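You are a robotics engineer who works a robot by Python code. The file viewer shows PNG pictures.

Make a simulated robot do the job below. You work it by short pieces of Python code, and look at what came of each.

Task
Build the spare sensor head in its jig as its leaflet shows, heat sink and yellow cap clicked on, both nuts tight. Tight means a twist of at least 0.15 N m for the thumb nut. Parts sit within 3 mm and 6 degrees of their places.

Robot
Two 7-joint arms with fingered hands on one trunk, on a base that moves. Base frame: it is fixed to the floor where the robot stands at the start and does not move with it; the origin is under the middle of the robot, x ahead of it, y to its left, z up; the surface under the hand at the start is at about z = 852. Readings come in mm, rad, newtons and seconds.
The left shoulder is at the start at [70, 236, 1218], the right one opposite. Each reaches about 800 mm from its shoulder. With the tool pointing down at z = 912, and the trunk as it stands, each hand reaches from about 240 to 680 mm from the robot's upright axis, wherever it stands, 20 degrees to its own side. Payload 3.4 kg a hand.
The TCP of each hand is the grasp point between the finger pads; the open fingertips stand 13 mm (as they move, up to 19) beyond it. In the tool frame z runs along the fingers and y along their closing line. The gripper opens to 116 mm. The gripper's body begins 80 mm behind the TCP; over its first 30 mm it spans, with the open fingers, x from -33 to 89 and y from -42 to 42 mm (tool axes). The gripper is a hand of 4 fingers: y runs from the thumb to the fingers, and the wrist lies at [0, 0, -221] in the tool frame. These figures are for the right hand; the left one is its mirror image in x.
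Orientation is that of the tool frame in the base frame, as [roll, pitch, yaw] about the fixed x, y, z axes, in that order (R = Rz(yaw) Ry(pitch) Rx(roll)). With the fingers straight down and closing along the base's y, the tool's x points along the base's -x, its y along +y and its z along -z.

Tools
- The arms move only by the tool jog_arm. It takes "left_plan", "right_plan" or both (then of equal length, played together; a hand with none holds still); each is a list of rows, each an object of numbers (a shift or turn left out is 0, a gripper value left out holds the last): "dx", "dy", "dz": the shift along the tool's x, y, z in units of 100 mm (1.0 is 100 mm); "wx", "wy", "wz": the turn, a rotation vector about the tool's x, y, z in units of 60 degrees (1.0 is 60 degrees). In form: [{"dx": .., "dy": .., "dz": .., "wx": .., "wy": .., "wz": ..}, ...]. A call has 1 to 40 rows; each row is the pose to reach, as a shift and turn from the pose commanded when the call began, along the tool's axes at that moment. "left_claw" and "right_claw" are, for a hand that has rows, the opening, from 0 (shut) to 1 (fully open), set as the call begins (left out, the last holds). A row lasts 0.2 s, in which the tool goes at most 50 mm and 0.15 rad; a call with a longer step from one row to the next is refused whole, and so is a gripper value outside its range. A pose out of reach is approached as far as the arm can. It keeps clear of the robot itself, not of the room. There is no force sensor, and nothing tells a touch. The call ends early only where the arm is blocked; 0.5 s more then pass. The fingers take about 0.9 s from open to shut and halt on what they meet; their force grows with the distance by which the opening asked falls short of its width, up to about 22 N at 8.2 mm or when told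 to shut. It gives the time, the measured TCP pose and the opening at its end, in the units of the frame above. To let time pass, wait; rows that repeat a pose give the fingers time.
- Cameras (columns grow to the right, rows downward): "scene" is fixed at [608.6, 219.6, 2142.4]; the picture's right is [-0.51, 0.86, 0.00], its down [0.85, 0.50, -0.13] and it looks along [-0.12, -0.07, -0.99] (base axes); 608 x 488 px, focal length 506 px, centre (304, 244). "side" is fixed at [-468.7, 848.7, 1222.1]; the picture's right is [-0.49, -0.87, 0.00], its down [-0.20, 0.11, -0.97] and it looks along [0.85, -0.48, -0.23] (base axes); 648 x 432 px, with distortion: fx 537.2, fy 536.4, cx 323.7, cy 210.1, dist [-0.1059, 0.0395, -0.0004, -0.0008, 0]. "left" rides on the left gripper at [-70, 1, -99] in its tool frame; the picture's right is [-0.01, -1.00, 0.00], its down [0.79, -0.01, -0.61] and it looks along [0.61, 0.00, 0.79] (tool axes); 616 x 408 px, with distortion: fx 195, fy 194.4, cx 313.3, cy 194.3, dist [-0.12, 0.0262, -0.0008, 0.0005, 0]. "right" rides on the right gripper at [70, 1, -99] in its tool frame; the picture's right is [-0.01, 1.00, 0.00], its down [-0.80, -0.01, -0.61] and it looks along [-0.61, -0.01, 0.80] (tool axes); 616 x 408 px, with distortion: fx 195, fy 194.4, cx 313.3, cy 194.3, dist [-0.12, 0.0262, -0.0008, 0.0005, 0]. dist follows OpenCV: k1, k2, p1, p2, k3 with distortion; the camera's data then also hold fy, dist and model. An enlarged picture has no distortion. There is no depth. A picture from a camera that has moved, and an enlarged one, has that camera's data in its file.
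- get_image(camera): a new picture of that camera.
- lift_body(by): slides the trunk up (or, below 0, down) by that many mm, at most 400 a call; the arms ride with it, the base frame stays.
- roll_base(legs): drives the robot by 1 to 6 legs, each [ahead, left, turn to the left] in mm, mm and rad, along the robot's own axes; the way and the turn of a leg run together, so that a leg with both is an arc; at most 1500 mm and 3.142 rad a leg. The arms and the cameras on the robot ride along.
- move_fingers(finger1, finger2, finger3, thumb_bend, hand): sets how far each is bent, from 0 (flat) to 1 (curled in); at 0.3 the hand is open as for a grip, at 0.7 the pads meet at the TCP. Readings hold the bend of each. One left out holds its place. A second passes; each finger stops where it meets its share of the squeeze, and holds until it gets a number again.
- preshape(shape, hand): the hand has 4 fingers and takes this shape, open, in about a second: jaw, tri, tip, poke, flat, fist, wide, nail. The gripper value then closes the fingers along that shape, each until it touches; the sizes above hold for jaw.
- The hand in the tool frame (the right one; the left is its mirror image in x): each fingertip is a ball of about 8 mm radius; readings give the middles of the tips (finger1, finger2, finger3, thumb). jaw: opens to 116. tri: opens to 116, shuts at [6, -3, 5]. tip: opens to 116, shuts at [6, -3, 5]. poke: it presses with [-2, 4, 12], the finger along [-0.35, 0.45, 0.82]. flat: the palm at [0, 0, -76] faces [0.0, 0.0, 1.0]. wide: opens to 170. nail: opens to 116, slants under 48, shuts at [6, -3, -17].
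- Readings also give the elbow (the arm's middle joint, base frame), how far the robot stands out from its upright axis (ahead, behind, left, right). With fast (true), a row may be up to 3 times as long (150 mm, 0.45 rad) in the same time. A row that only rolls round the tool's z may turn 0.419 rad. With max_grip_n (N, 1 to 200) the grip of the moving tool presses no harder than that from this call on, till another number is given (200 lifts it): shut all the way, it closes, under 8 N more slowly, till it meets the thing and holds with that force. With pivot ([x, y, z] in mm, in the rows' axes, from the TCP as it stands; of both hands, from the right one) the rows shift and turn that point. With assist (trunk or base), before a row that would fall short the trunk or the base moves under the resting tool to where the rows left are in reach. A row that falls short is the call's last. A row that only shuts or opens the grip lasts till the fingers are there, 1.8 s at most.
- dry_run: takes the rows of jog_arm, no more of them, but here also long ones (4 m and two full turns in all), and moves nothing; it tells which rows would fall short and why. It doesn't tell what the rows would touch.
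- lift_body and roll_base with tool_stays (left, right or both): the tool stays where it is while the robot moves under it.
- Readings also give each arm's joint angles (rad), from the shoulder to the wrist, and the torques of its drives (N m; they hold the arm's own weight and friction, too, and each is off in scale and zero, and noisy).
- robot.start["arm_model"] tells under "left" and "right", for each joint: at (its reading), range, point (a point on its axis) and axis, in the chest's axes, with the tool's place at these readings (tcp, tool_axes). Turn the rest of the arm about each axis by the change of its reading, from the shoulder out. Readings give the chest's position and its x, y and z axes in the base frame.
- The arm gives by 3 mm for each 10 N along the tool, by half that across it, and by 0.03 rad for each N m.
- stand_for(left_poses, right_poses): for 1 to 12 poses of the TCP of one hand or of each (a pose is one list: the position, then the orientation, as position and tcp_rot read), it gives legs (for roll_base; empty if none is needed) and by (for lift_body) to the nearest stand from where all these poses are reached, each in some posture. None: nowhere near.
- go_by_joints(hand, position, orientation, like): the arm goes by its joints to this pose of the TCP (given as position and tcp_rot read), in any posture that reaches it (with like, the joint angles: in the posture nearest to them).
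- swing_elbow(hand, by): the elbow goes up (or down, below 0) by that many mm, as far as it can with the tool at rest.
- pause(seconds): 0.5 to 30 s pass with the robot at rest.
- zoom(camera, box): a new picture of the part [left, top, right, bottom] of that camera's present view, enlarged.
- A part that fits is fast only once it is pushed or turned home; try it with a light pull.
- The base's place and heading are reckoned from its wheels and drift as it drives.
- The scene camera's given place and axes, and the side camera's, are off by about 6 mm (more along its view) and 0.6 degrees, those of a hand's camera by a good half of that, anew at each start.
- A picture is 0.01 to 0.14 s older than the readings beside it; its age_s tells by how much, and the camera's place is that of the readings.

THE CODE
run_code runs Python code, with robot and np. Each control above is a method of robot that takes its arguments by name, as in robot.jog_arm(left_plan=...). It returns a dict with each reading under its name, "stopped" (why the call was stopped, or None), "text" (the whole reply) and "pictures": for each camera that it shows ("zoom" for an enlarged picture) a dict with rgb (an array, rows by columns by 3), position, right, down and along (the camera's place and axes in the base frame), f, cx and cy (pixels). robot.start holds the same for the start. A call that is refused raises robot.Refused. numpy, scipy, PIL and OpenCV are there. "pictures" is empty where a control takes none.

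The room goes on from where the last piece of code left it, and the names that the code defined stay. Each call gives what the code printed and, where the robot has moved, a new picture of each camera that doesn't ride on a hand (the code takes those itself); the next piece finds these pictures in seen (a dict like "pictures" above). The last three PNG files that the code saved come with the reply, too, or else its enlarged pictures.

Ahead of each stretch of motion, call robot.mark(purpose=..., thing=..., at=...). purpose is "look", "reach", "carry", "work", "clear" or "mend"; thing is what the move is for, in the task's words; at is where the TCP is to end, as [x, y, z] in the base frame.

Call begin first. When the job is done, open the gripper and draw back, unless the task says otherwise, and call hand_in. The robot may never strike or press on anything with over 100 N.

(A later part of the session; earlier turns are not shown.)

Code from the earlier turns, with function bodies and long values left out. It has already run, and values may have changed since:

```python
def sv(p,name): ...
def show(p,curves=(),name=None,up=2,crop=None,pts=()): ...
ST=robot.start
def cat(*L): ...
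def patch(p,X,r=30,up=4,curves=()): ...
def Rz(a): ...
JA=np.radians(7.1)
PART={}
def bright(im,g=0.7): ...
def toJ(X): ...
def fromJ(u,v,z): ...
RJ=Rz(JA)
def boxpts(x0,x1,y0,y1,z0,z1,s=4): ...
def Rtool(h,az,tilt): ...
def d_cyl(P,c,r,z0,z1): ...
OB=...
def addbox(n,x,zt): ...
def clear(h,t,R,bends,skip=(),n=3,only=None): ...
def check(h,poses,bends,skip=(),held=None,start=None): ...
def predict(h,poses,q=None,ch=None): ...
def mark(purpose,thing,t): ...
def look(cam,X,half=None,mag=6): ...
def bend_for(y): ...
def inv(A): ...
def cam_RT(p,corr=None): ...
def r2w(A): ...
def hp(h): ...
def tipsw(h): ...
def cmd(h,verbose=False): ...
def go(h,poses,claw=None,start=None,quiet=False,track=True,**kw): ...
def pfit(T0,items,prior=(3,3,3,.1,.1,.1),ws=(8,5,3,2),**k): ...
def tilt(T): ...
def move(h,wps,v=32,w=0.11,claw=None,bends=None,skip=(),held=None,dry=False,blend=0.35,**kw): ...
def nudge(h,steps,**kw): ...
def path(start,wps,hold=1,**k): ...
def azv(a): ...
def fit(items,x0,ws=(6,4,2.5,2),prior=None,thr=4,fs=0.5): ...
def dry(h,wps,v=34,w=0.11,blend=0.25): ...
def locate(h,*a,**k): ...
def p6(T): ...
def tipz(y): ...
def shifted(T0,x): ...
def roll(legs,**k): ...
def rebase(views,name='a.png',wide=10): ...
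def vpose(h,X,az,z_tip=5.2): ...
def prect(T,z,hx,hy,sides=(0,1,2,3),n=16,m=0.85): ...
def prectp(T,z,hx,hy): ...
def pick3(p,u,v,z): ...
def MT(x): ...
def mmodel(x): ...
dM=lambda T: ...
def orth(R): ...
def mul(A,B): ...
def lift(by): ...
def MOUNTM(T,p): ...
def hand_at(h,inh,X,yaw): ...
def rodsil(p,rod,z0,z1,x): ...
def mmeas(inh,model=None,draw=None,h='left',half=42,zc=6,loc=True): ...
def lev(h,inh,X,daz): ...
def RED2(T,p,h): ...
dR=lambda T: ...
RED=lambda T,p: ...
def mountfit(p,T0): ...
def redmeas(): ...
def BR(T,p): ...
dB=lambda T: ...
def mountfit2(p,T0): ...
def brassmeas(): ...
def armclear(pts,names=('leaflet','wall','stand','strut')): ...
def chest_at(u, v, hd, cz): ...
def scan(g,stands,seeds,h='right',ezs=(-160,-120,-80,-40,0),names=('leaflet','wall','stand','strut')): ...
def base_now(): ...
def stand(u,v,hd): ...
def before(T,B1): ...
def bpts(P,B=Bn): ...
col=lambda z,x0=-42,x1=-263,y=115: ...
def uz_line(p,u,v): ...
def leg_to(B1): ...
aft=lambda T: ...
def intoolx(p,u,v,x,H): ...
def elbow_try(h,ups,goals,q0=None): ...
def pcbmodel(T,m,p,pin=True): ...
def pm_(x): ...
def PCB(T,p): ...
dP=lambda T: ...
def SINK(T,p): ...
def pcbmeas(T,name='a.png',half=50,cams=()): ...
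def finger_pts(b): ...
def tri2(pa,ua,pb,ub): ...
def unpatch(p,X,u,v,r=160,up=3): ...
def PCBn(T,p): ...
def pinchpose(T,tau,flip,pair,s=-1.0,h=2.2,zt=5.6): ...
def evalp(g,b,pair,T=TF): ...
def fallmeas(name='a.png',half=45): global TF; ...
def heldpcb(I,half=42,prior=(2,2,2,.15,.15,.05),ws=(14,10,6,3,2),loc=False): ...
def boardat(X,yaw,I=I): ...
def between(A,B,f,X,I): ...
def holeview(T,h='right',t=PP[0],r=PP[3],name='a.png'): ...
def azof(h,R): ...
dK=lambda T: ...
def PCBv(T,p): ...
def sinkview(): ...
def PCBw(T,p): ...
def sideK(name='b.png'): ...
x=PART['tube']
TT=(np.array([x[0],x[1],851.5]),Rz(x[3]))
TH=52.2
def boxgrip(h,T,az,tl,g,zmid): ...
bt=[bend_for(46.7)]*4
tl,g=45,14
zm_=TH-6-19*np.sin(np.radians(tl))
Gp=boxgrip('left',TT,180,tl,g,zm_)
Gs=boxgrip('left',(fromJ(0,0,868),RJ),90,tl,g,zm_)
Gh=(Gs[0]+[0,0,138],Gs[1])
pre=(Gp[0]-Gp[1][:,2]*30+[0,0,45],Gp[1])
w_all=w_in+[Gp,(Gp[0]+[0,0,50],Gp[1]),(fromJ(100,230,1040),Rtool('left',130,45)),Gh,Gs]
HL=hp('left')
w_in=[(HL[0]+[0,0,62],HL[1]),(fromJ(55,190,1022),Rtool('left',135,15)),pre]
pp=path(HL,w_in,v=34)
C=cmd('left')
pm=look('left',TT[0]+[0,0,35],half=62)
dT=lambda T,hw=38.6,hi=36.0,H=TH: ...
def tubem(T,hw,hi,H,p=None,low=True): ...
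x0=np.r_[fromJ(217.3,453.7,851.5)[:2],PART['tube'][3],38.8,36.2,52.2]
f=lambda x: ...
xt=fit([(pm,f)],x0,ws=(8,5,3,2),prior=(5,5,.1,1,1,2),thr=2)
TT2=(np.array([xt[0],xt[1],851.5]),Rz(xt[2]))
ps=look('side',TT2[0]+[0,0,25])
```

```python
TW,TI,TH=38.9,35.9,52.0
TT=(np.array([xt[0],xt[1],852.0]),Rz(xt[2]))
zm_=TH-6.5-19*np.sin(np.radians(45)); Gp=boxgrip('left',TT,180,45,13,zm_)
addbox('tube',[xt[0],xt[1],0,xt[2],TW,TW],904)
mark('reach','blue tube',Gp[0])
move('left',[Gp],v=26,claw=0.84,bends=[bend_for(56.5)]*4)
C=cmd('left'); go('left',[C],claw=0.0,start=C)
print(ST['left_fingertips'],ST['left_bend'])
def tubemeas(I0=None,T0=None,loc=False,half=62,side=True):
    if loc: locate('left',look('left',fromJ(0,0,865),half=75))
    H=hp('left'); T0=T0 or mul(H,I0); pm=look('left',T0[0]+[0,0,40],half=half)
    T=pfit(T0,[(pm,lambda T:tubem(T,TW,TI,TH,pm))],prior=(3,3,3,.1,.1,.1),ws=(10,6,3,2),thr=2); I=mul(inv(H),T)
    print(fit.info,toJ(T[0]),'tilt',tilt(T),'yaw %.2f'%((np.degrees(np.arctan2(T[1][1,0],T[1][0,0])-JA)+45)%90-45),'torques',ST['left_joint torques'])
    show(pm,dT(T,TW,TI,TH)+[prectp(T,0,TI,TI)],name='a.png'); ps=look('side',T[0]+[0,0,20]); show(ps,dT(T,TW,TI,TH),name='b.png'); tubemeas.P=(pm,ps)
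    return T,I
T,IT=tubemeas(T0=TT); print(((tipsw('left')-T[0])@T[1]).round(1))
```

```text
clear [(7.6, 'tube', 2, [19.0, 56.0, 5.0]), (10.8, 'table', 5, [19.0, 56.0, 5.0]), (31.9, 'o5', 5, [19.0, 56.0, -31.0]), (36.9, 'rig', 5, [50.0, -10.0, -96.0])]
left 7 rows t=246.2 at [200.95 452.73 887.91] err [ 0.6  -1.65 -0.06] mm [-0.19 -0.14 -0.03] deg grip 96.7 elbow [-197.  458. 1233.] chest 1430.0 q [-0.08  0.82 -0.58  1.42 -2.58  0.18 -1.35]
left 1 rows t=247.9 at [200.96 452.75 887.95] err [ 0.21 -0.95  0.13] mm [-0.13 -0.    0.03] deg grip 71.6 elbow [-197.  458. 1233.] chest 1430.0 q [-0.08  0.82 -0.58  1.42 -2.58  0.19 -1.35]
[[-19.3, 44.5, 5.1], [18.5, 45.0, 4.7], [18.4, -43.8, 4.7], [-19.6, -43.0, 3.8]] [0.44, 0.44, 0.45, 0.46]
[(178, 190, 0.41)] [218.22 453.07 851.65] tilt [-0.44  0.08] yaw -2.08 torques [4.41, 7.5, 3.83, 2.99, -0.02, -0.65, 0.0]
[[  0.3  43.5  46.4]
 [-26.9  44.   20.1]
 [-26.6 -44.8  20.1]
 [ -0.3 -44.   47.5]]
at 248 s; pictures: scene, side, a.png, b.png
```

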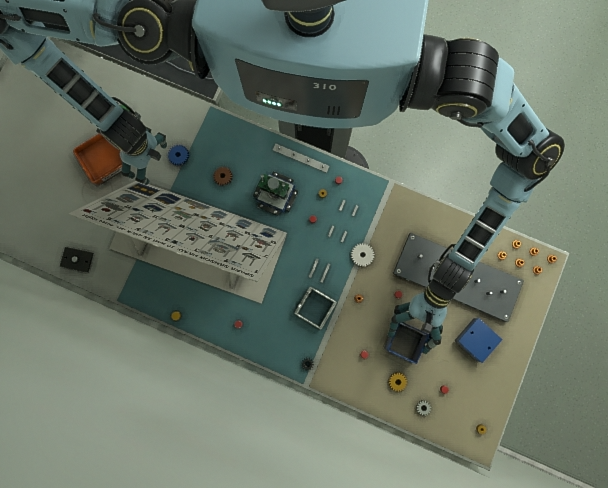

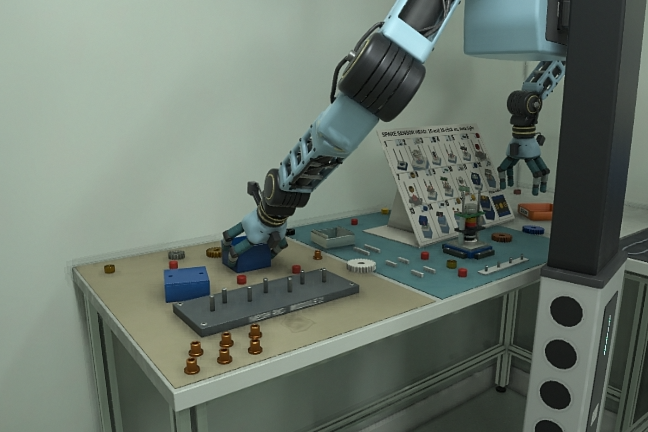

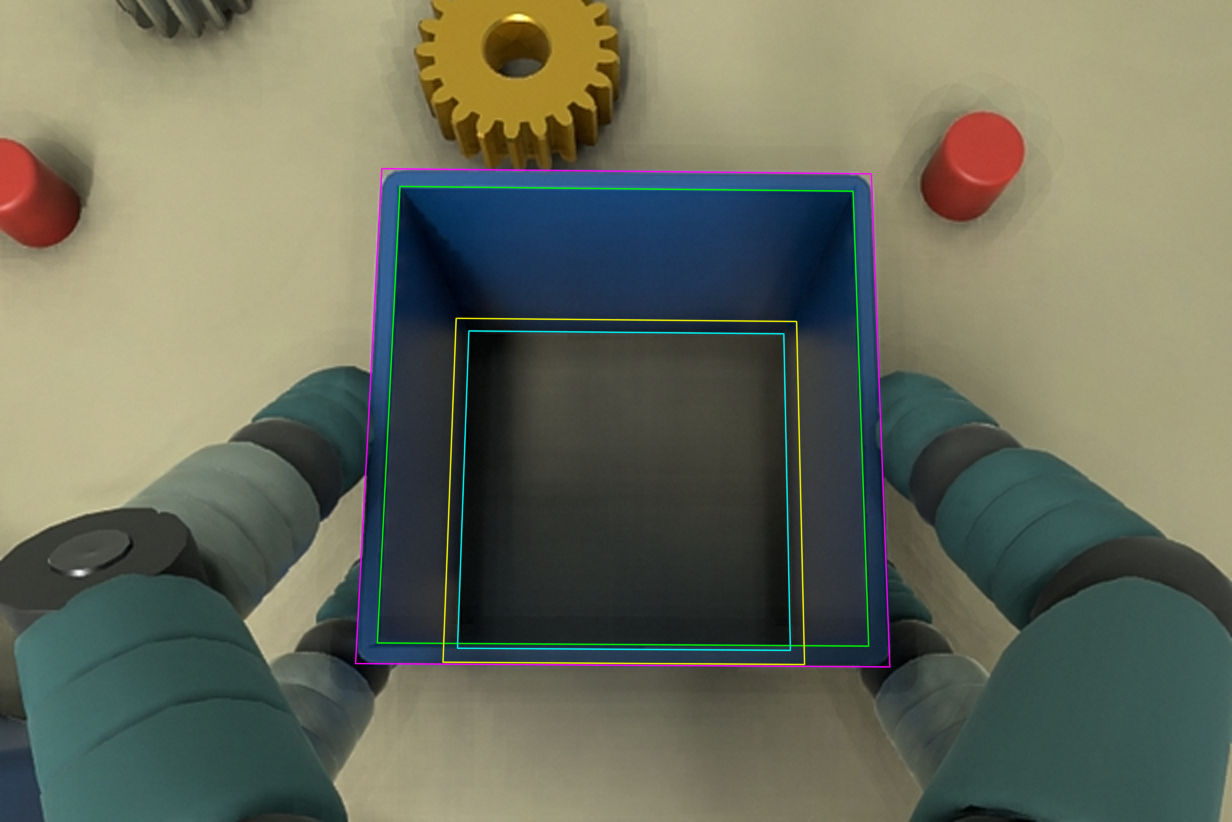

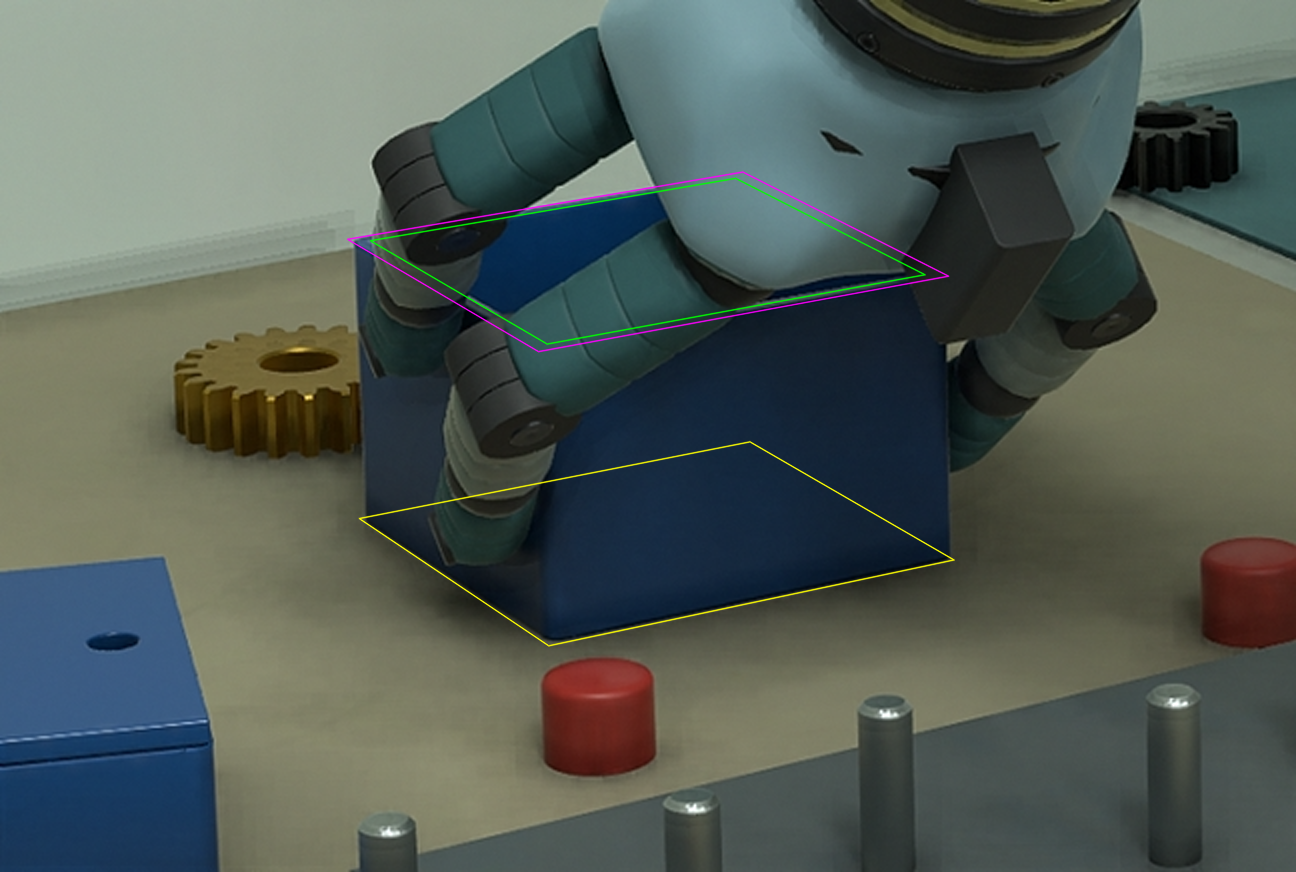

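```python
print(ST['time_s'],ST['left_grip_width'],toJ(T[0]))
def partat(X,yaw,I): return mul((np.array(X,float),Rz(JA+np.radians(yaw))),inv(I))
tp_=boxpts(-TW,TW,-TW,TW,0,TH,s=3)[:,:3]; tp_=tp_[(np.abs(tp_[:,:2]).max(1)>TW-.1)]; tp_=np.r_[tp_,tp_*[TI/TW,TI/TW,1]]; heldT=IT[0]+tp_@IT[1].T
HL=hp('left')
wT=[(HL[0]+[0,0,45],HL[1]),partat(fromJ(110,235,985),-45,IT),partat(fromJ(14,50,1016),-84,IT),partat(fromJ(-.5,.3,1010),-90,IT),partat(fromJ(-.5,.3,950),-90,IT)]
pp=move('left',wT,v=32,bends=[.44]*4,held=heldT,skip=('tube','table'),dry=True)
```

```text
247.9 71.6 [218.22 453.07 851.65]
clear [(5.0, 'held:rodR', 18), (5.9, 'held:rodL', 19), (6.9, 'held:pcb', 21), (10.7, 'held:sp2', 21)]
23 every row is in reach [ 0.17  0.69 -1.31  2.08 -2.31  0.79 -2.3 ] 0.0 elbow [-153.  430. 1207.]
at 248 s; pictures: scene, side
```

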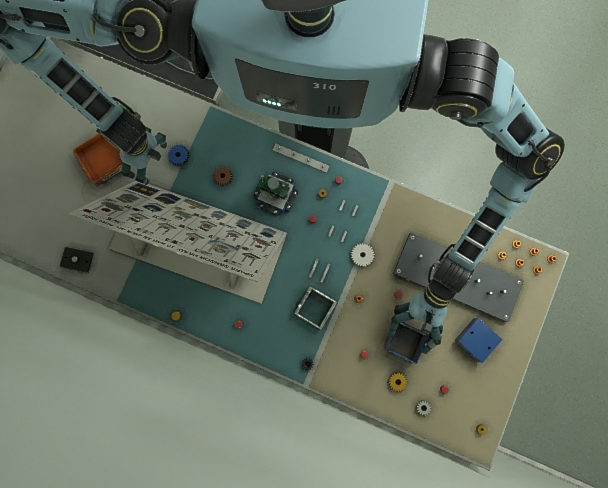

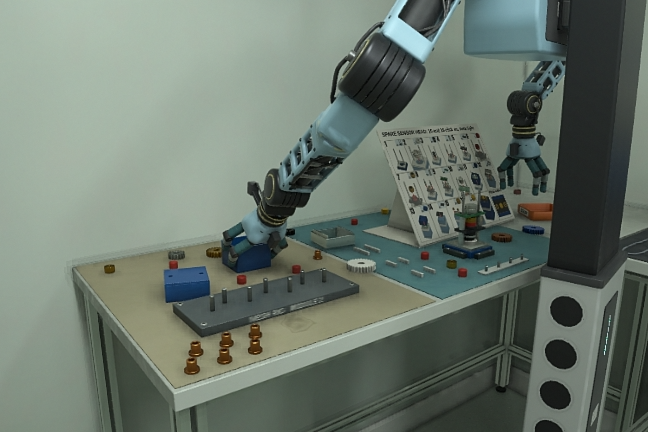

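```python
wT=[(HL[0]+[0,0,45],HL[1]),partat(fromJ(110,235,985),-45,IT),partat(fromJ(14,50,1016),-84,IT),partat(fromJ(-.5,.3,1005),-90,IT)]
mark('carry','blue tube',wT[-1][0])
move('left',wT,v=32,bends=[.44]*4,held=heldT,skip=('tube','table'))
del OB['tube']
T,IT=tubemeas(IT,loc=True); print(((tipsw('left')-T[0])@T[1]).round(1))
```

```text
clear [(10.0, 'held:rodR', 19), (10.8, 'held:rodL', 20), (33.5, 'o5', 0, [19.0, 52.0, -30.0]), (35.6, 'held:o9', 0)]
left 22 rows t=253.6 at [  -1.26   17.72 1041.68] err [ 0.28 -0.11  0.4 ] mm [ 0.21  0.1  -0.06] deg grip 69.5 elbow [-160.  435. 1210.] chest 1430.5 q [ 0.13  0.7  -1.21  2.27 -2.36  0.96 -2.21]
locate left [('jf_l', 0.1), ('jf_r', 0.3), ('jl_f', 0.1), ('jl_n', 0.2), ('jn_l', 0.2), ('jn_r', 0.3)] shift [ 0.06 -0.85  0.73] mm [-0.03 -0.02 -0.14] deg
[(167, 190, 0.4)] [  -0.12   -0.01 1005.94] tilt [ 0.14 -0.26] yaw -0.15 torques [3.31, 0.5, 1.79, 5.42, 0.56, -0.72, -0.07]
[[  0.2  43.1  46.5]
 [-26.8  43.7  20.2]
 [-26.3 -44.   19.6]
 [ -0.6 -44.1  46.4]]
at 254 s; pictures: scene, side, a.png, b.png
```

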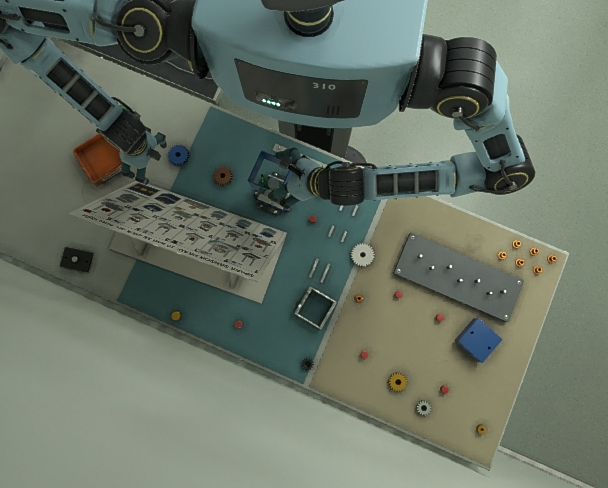

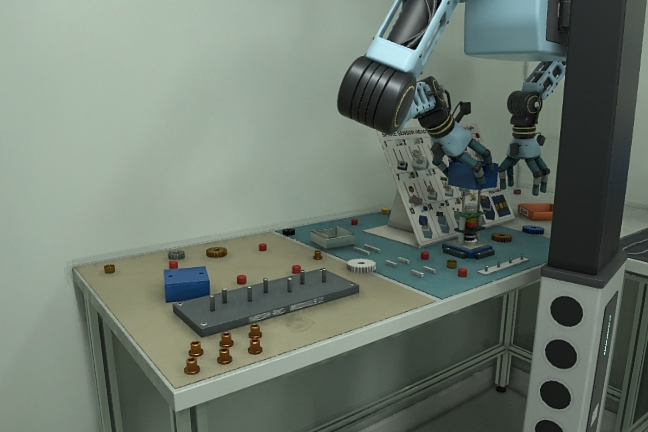

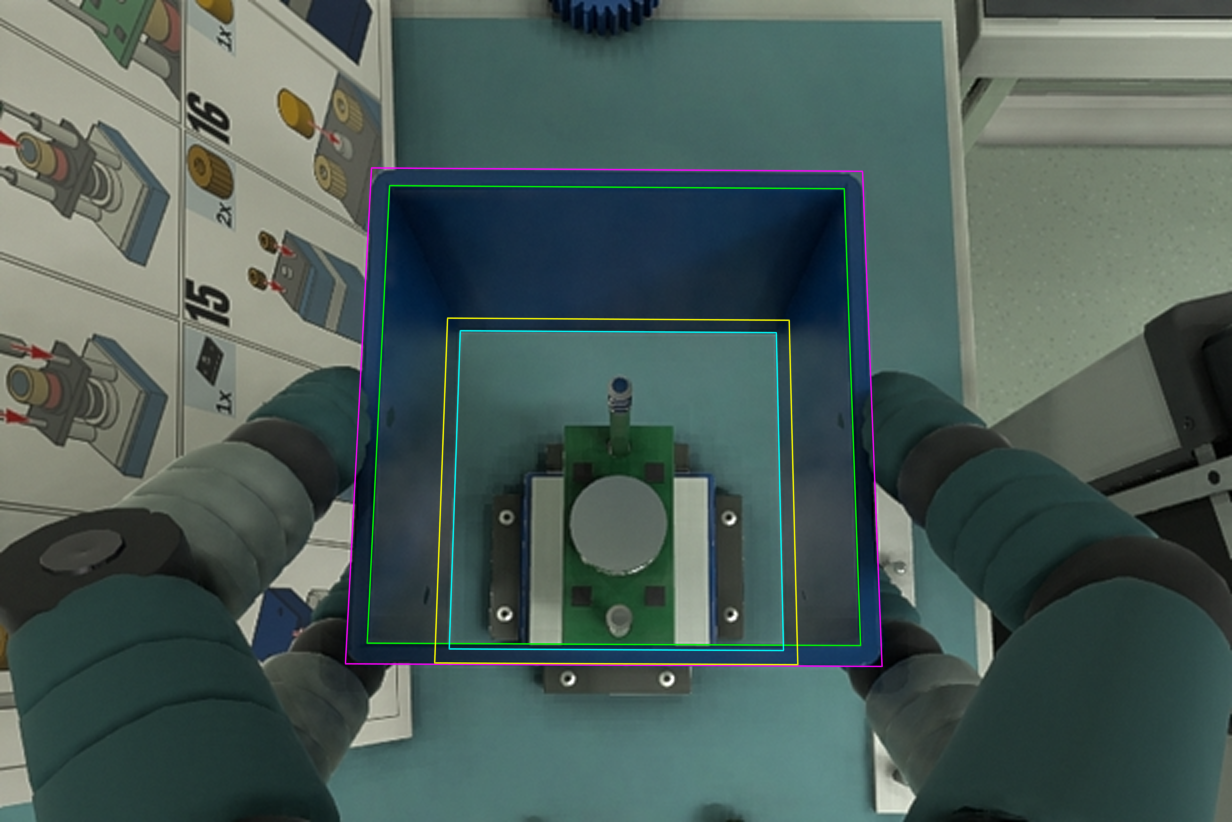

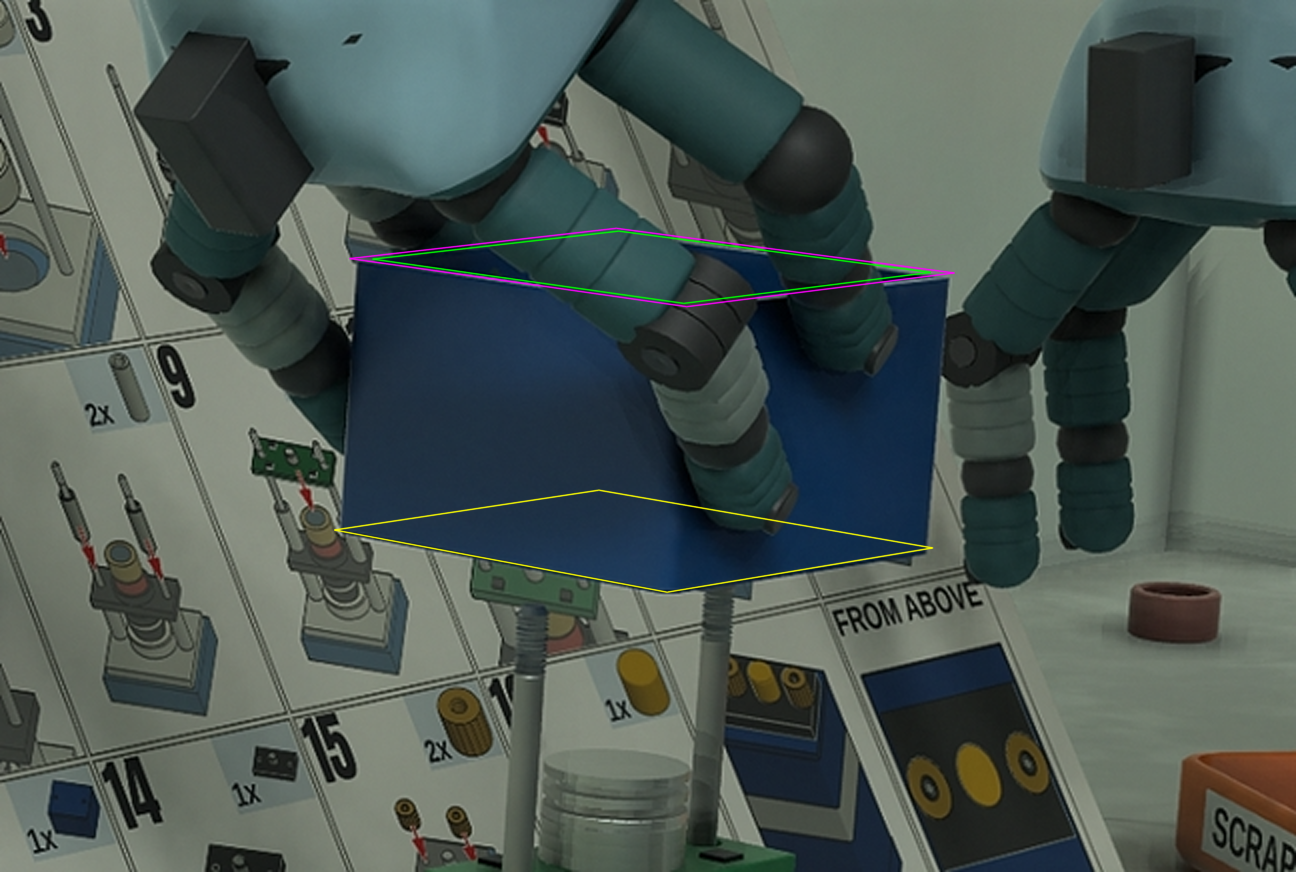

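```python
G=partat(fromJ(-.5,.3,947.5),-90,IT)
mark('carry','blue tube',partat(fromJ(-.3,.2,868),-90,IT)[0])
move('left',[G],v=20)
T,IT=tubemeas(IT,loc=True)
```

```text
left 7 rows t=255.1 at [ -2.75  19.49 982.7 ] err [-0.97  1.4  -0.48] mm [ 0.3   0.17 -0.06] deg grip 69.5 elbow [-164.  426. 1205.] chest 1430.5 q [ 0.11  0.68 -1.25  2.07 -2.32  0.81 -2.34]
locate left [('jf_l', 0.1), ('jf_r', 0.1), ('jl_f', 0.2), ('jl_n', 0.2), ('jn_l', 0.3), ('jn_r', 0.3)] shift [ 0.37 -1.01  0.17] mm [-0.   -0.04 -0.27] deg
[(177, 190, 0.38)] [ -1.32   1.4  946.29] tilt [ 0.07 -0.05] yaw -0.17 torques [2.38, 0.57, 1.62, 5.03, 0.55, -0.68, -0.07]
at 255 s; pictures: scene, side, a.png, b.png
```

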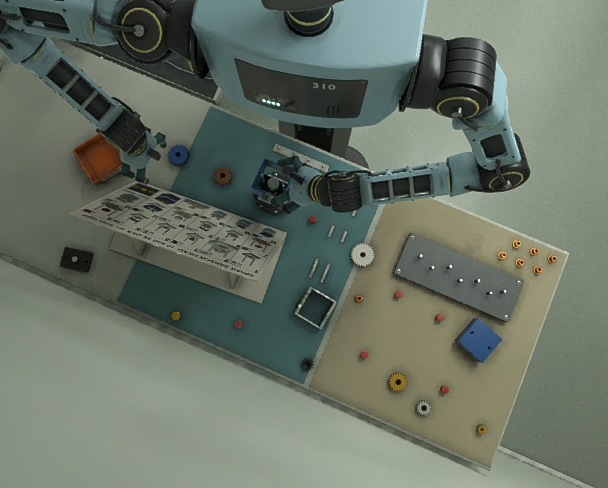

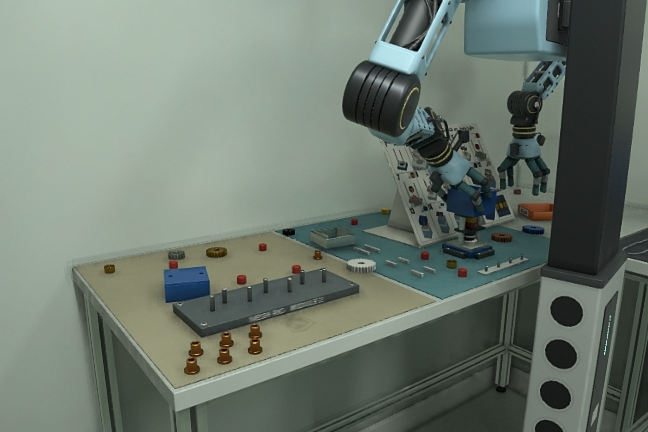

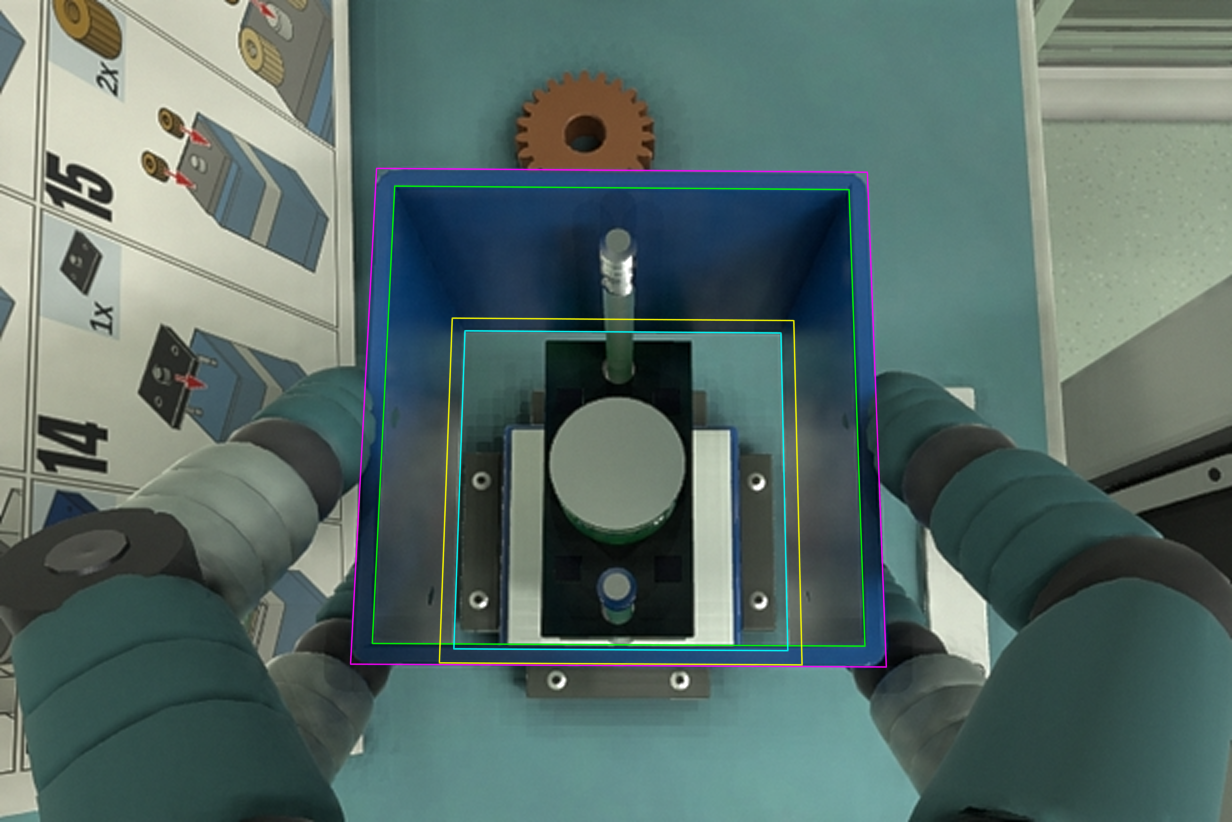

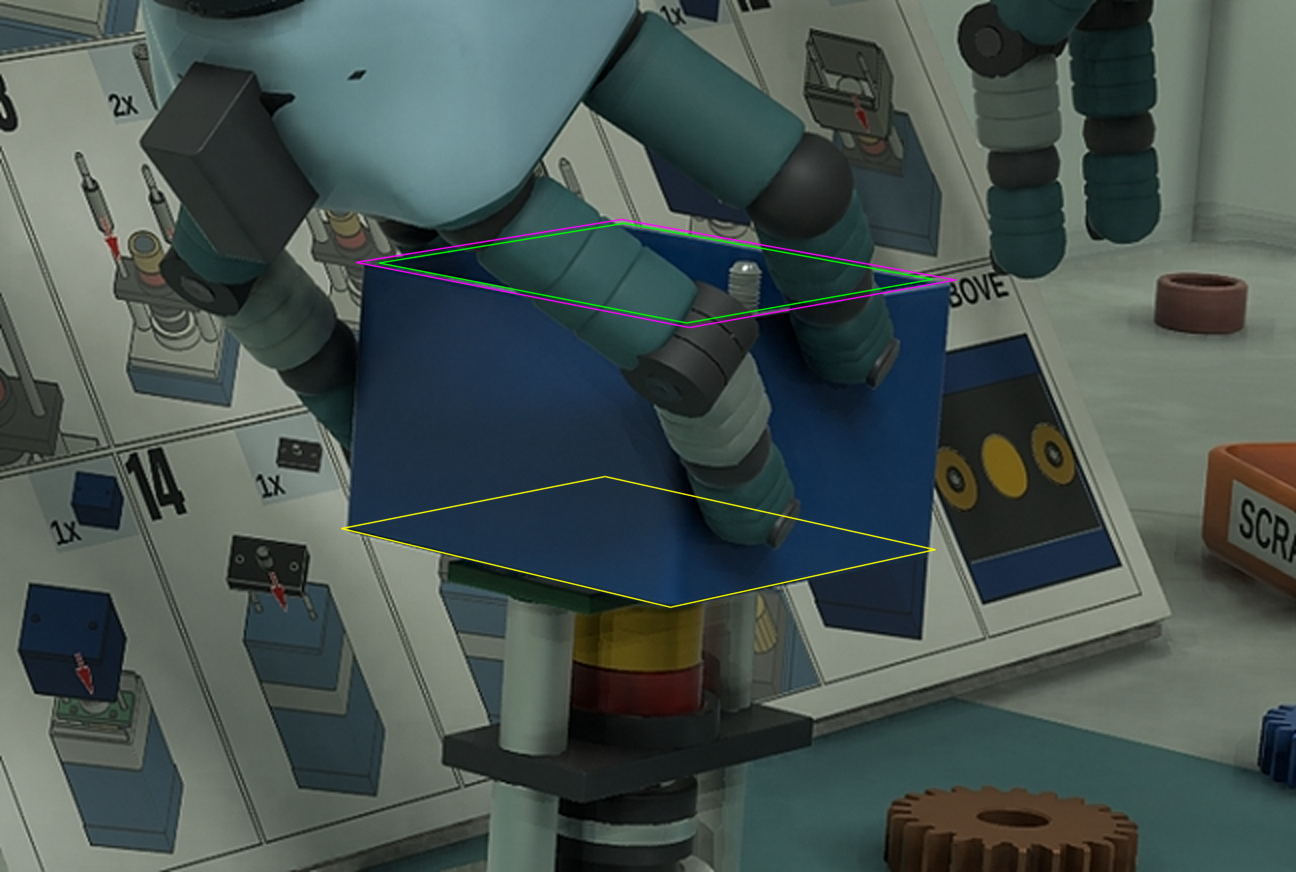

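```python
nudge('left',[[.7,-.8,-.5],[.9,-1.1,-2.5],[1,-1.2,-6],[1,-1.3,-12],[1.1,-1.4,-20],[1.2,-1.6,-29],[1.3,-1.7,-37],[1.4,-1.8,-44],[1.5,-1.9,-52],[1.6,-2,-60],[1.7,-2.1,-66],[1.7,-2.1,-69.5],[1.7,-2.1,-70.5],[1.7,-2.1,-70.5]])
T,IT=tubemeas(IT,loc=True)
```

```text
left 14 rows t=258.0 at [ -0.37  18.13 911.21] err [ 0.03  2.03 -1.24] mm [-0.03 -0.04 -0.07] deg grip 69.5 elbow [-156.  410. 1187.] chest 1430.5 q [ 0.13  0.59 -1.31  1.78 -2.2   0.65 -2.53]
locate left [('jl_f', 0.1), ('jl_n', 0.1)] shift [ 0.37 -1.51  0.65] mm [-0.01 -0.   -0.04] deg
[(146, 190, 0.41)] [  1.27  -0.82 875.24] tilt [-0.22  0.44] yaw 0.04 torques [2.43, -0.87, 1.35, 4.71, 0.36, -0.57, -0.05]
at 258 s; pictures: scene, side, a.png, b.png
```

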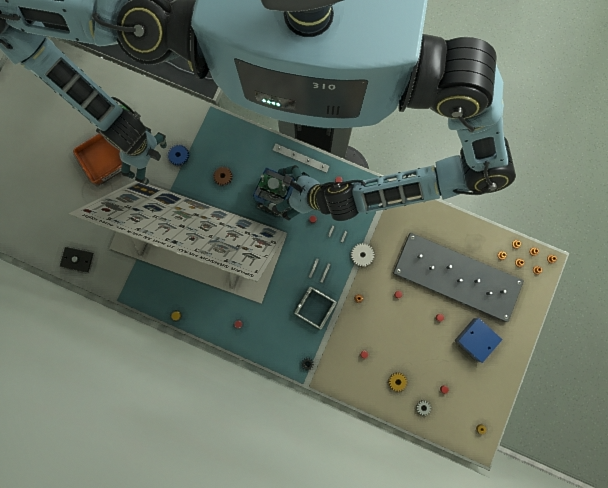

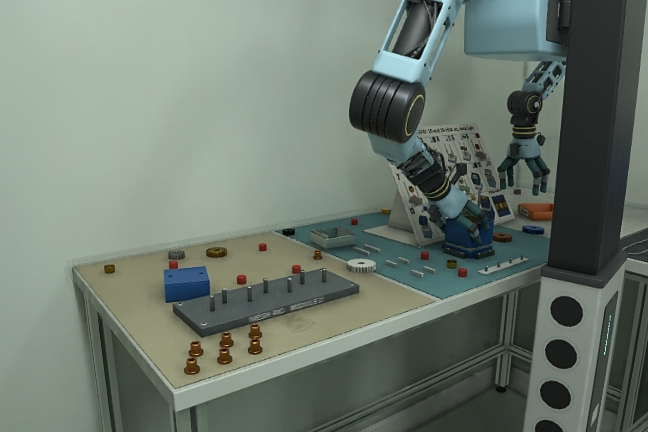

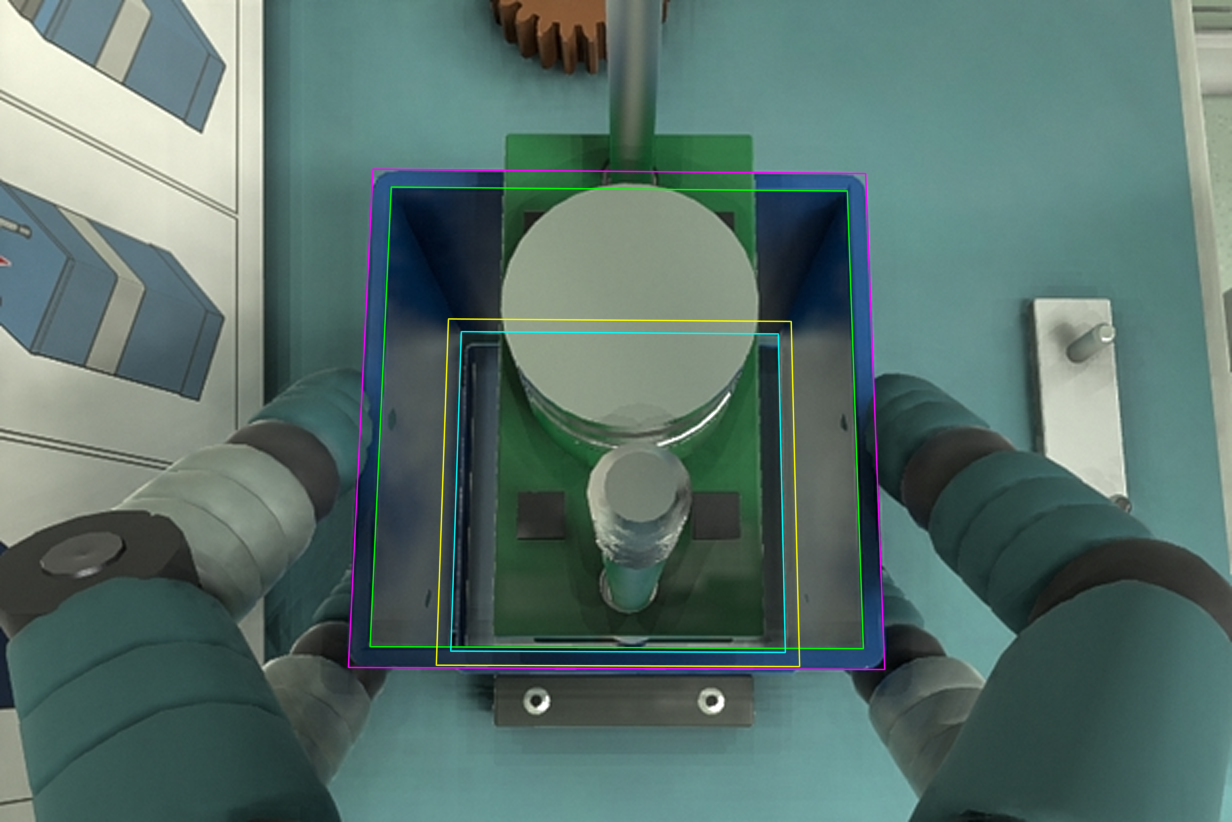

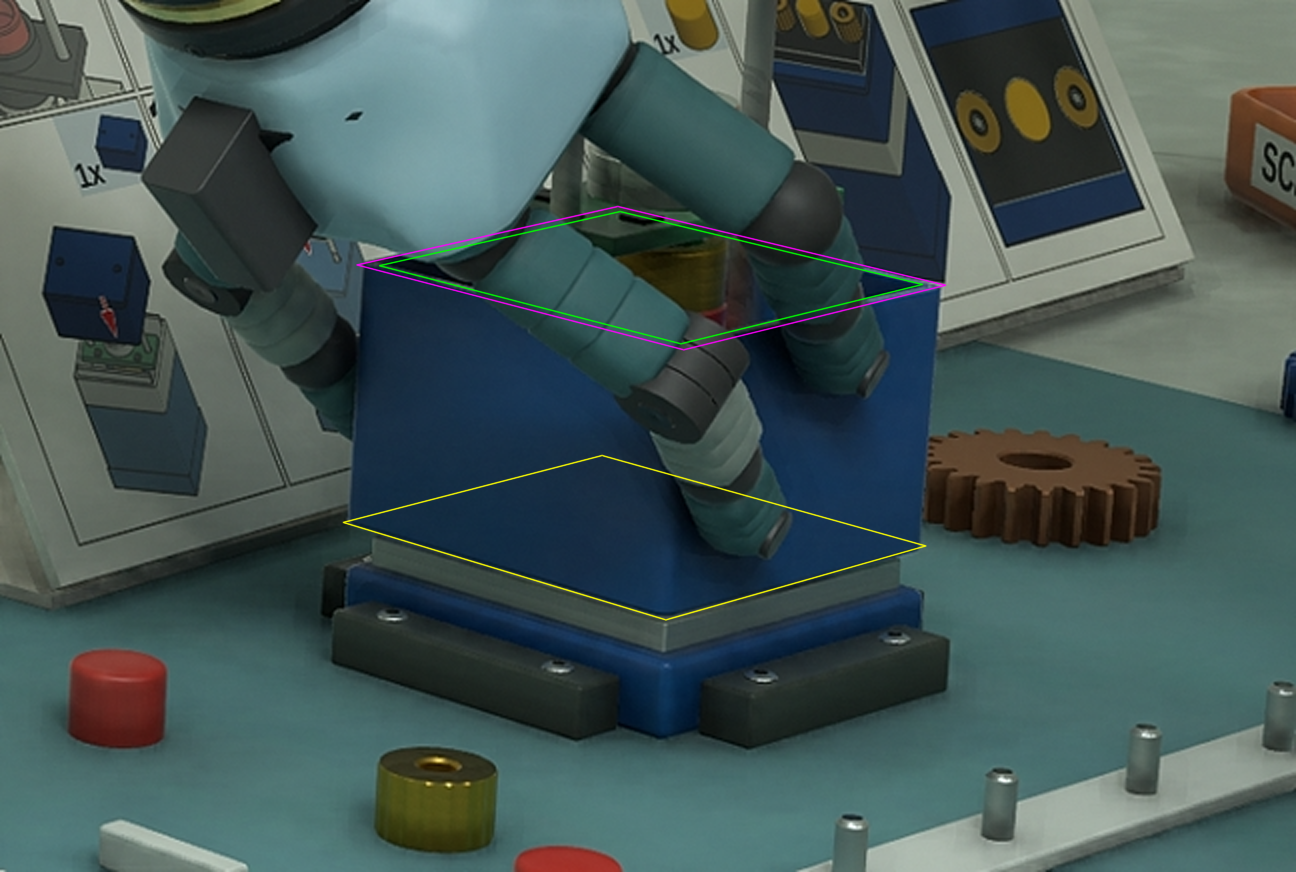

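```python
pm=look('left',T[0]+[0,0,0],half=42); PL=(fromJ(0,0,868),RJ)
im=show(pm,[prectp(T,0,TI,TI),prectp(PL,5,35.0,35.0)],up=2).astype(float); im=np.clip((im/255)**0.55*300,0,255).astype(np.uint8); sv(im,'a.png')
im=show(pm,[],up=2).astype(float); im=np.clip((im/255)**0.55*300,0,255).astype(np.uint8); sv(im,'b.png')
ps=look('side',fromJ(0,0,872)); sv(bright(patch(ps,fromJ(0,0,868),r=165,up=4,curves=[prectp(T,0,TW,TW),prectp(PL,5,35.0,35.0)])[300:1000]),'c.png')
```

```text
at 258 s; pictures: a.png, b.png, c.png
```

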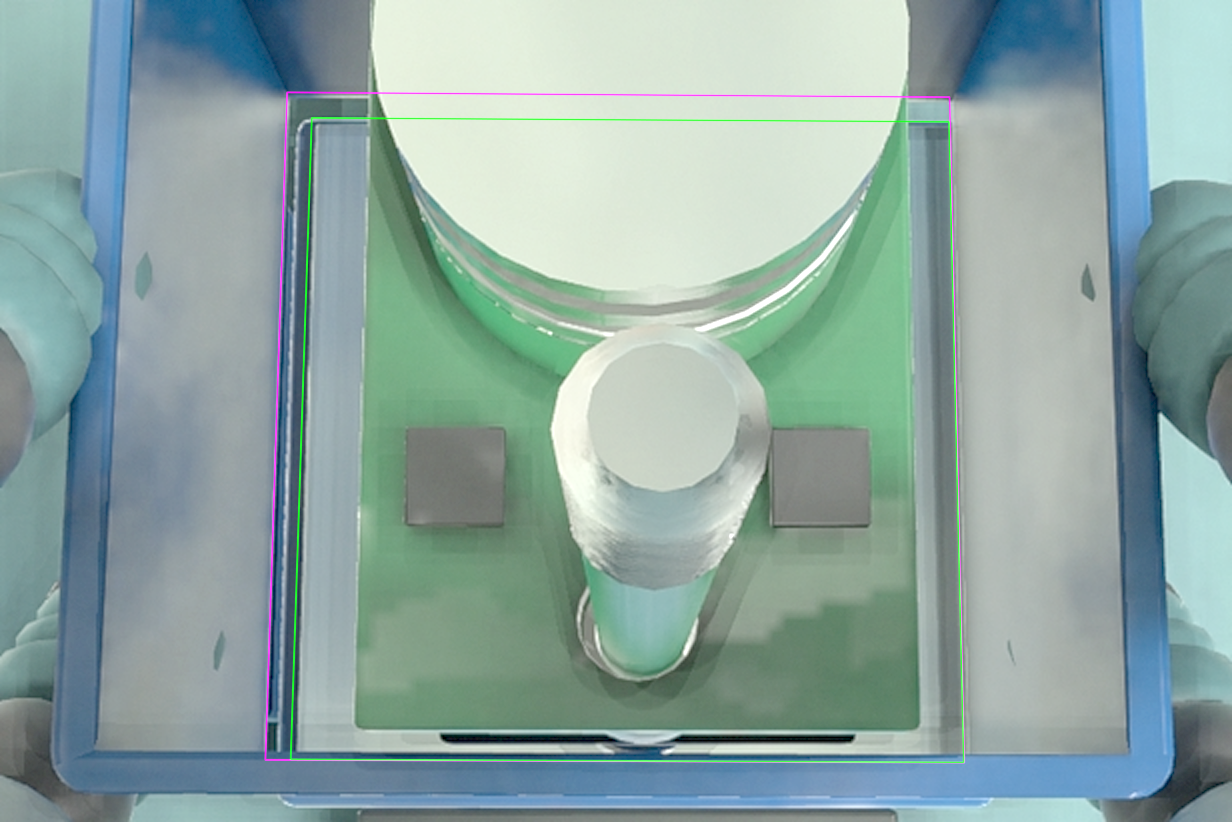

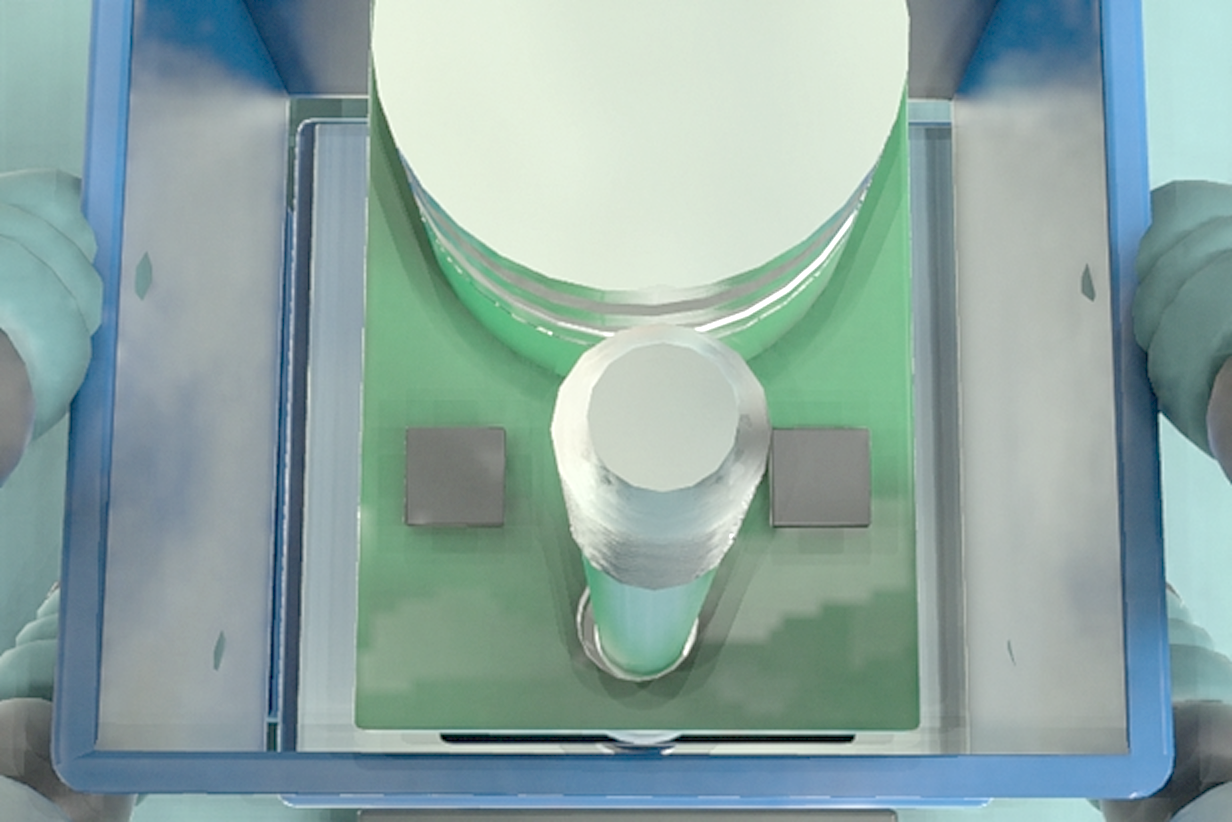

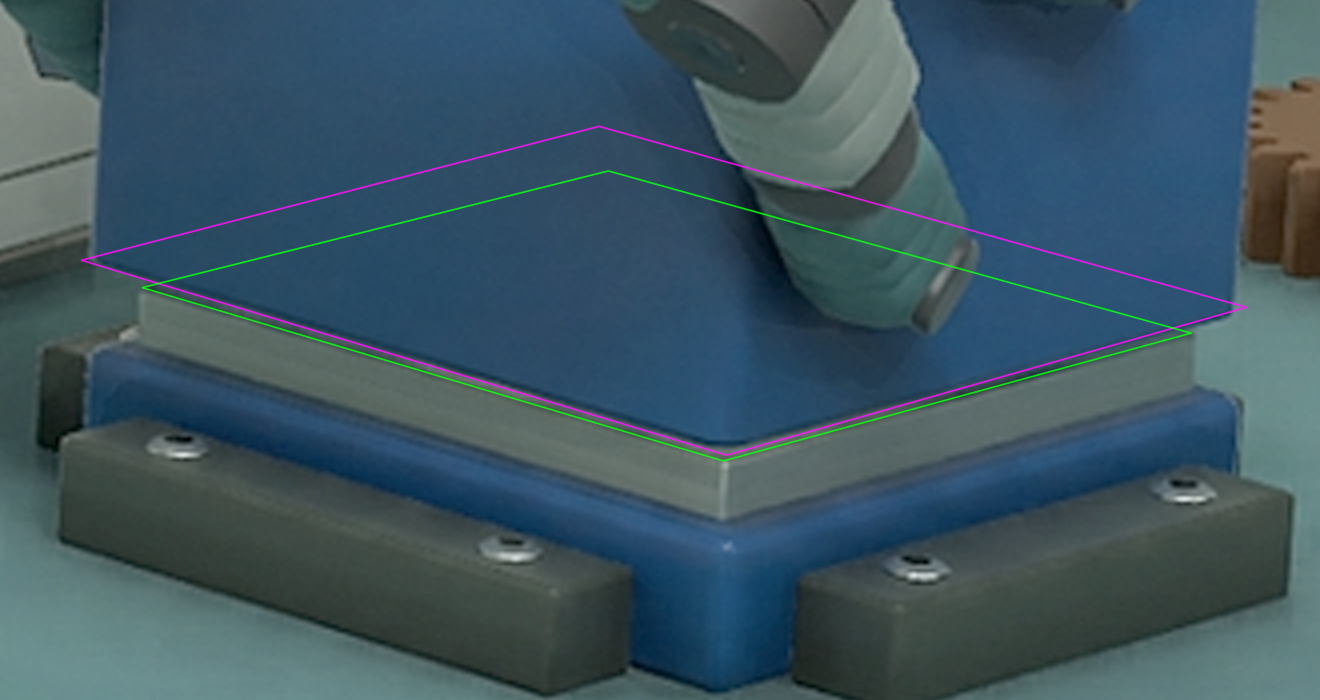

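```python
tq0=np.array(ST['left_joint torques'])
nudge('left',[[-1.2,.7,0],[-1.6,1.0,-.4],[-1.6,1.0,-1.5],[-1.6,1.0,-3.2],[-1.6,1.0,-5],[-1.6,1.0,-6.8],[-1.6,1.0,-8],[-1.6,1.0,-8]])
T,IT=tubemeas(IT,loc=True); print(np.array(ST['left_joint torques'])-tq0)
```

```text
left 8 rows t=259.7 at [ -1.82  17.78 904.65] err [ 0.36 -0.06  0.71] mm [-0.14 -0.08  0.06] deg grip 69.5 elbow [-154.  404. 1188.] chest 1430.5 q [ 0.13  0.59 -1.32  1.76 -2.19  0.62 -2.56]
locate left [('jl_f', 0.2), ('jl_n', 0.2)] shift [-0.28 -0.6  -0.15] mm [-0.01  0.01 -0.07] deg
[(128, 190, 0.41)] [ -0.43  -0.24 868.09] tilt [-0.55  0.62] yaw 0.13 torques [2.85, 0.1, 1.14, 4.39, 0.47, -0.45, -0.1]
[ 0.42  0.97 -0.21 -0.32  0.11  0.12 -0.05]
at 260 s; pictures: scene, side, a.png, b.png
```

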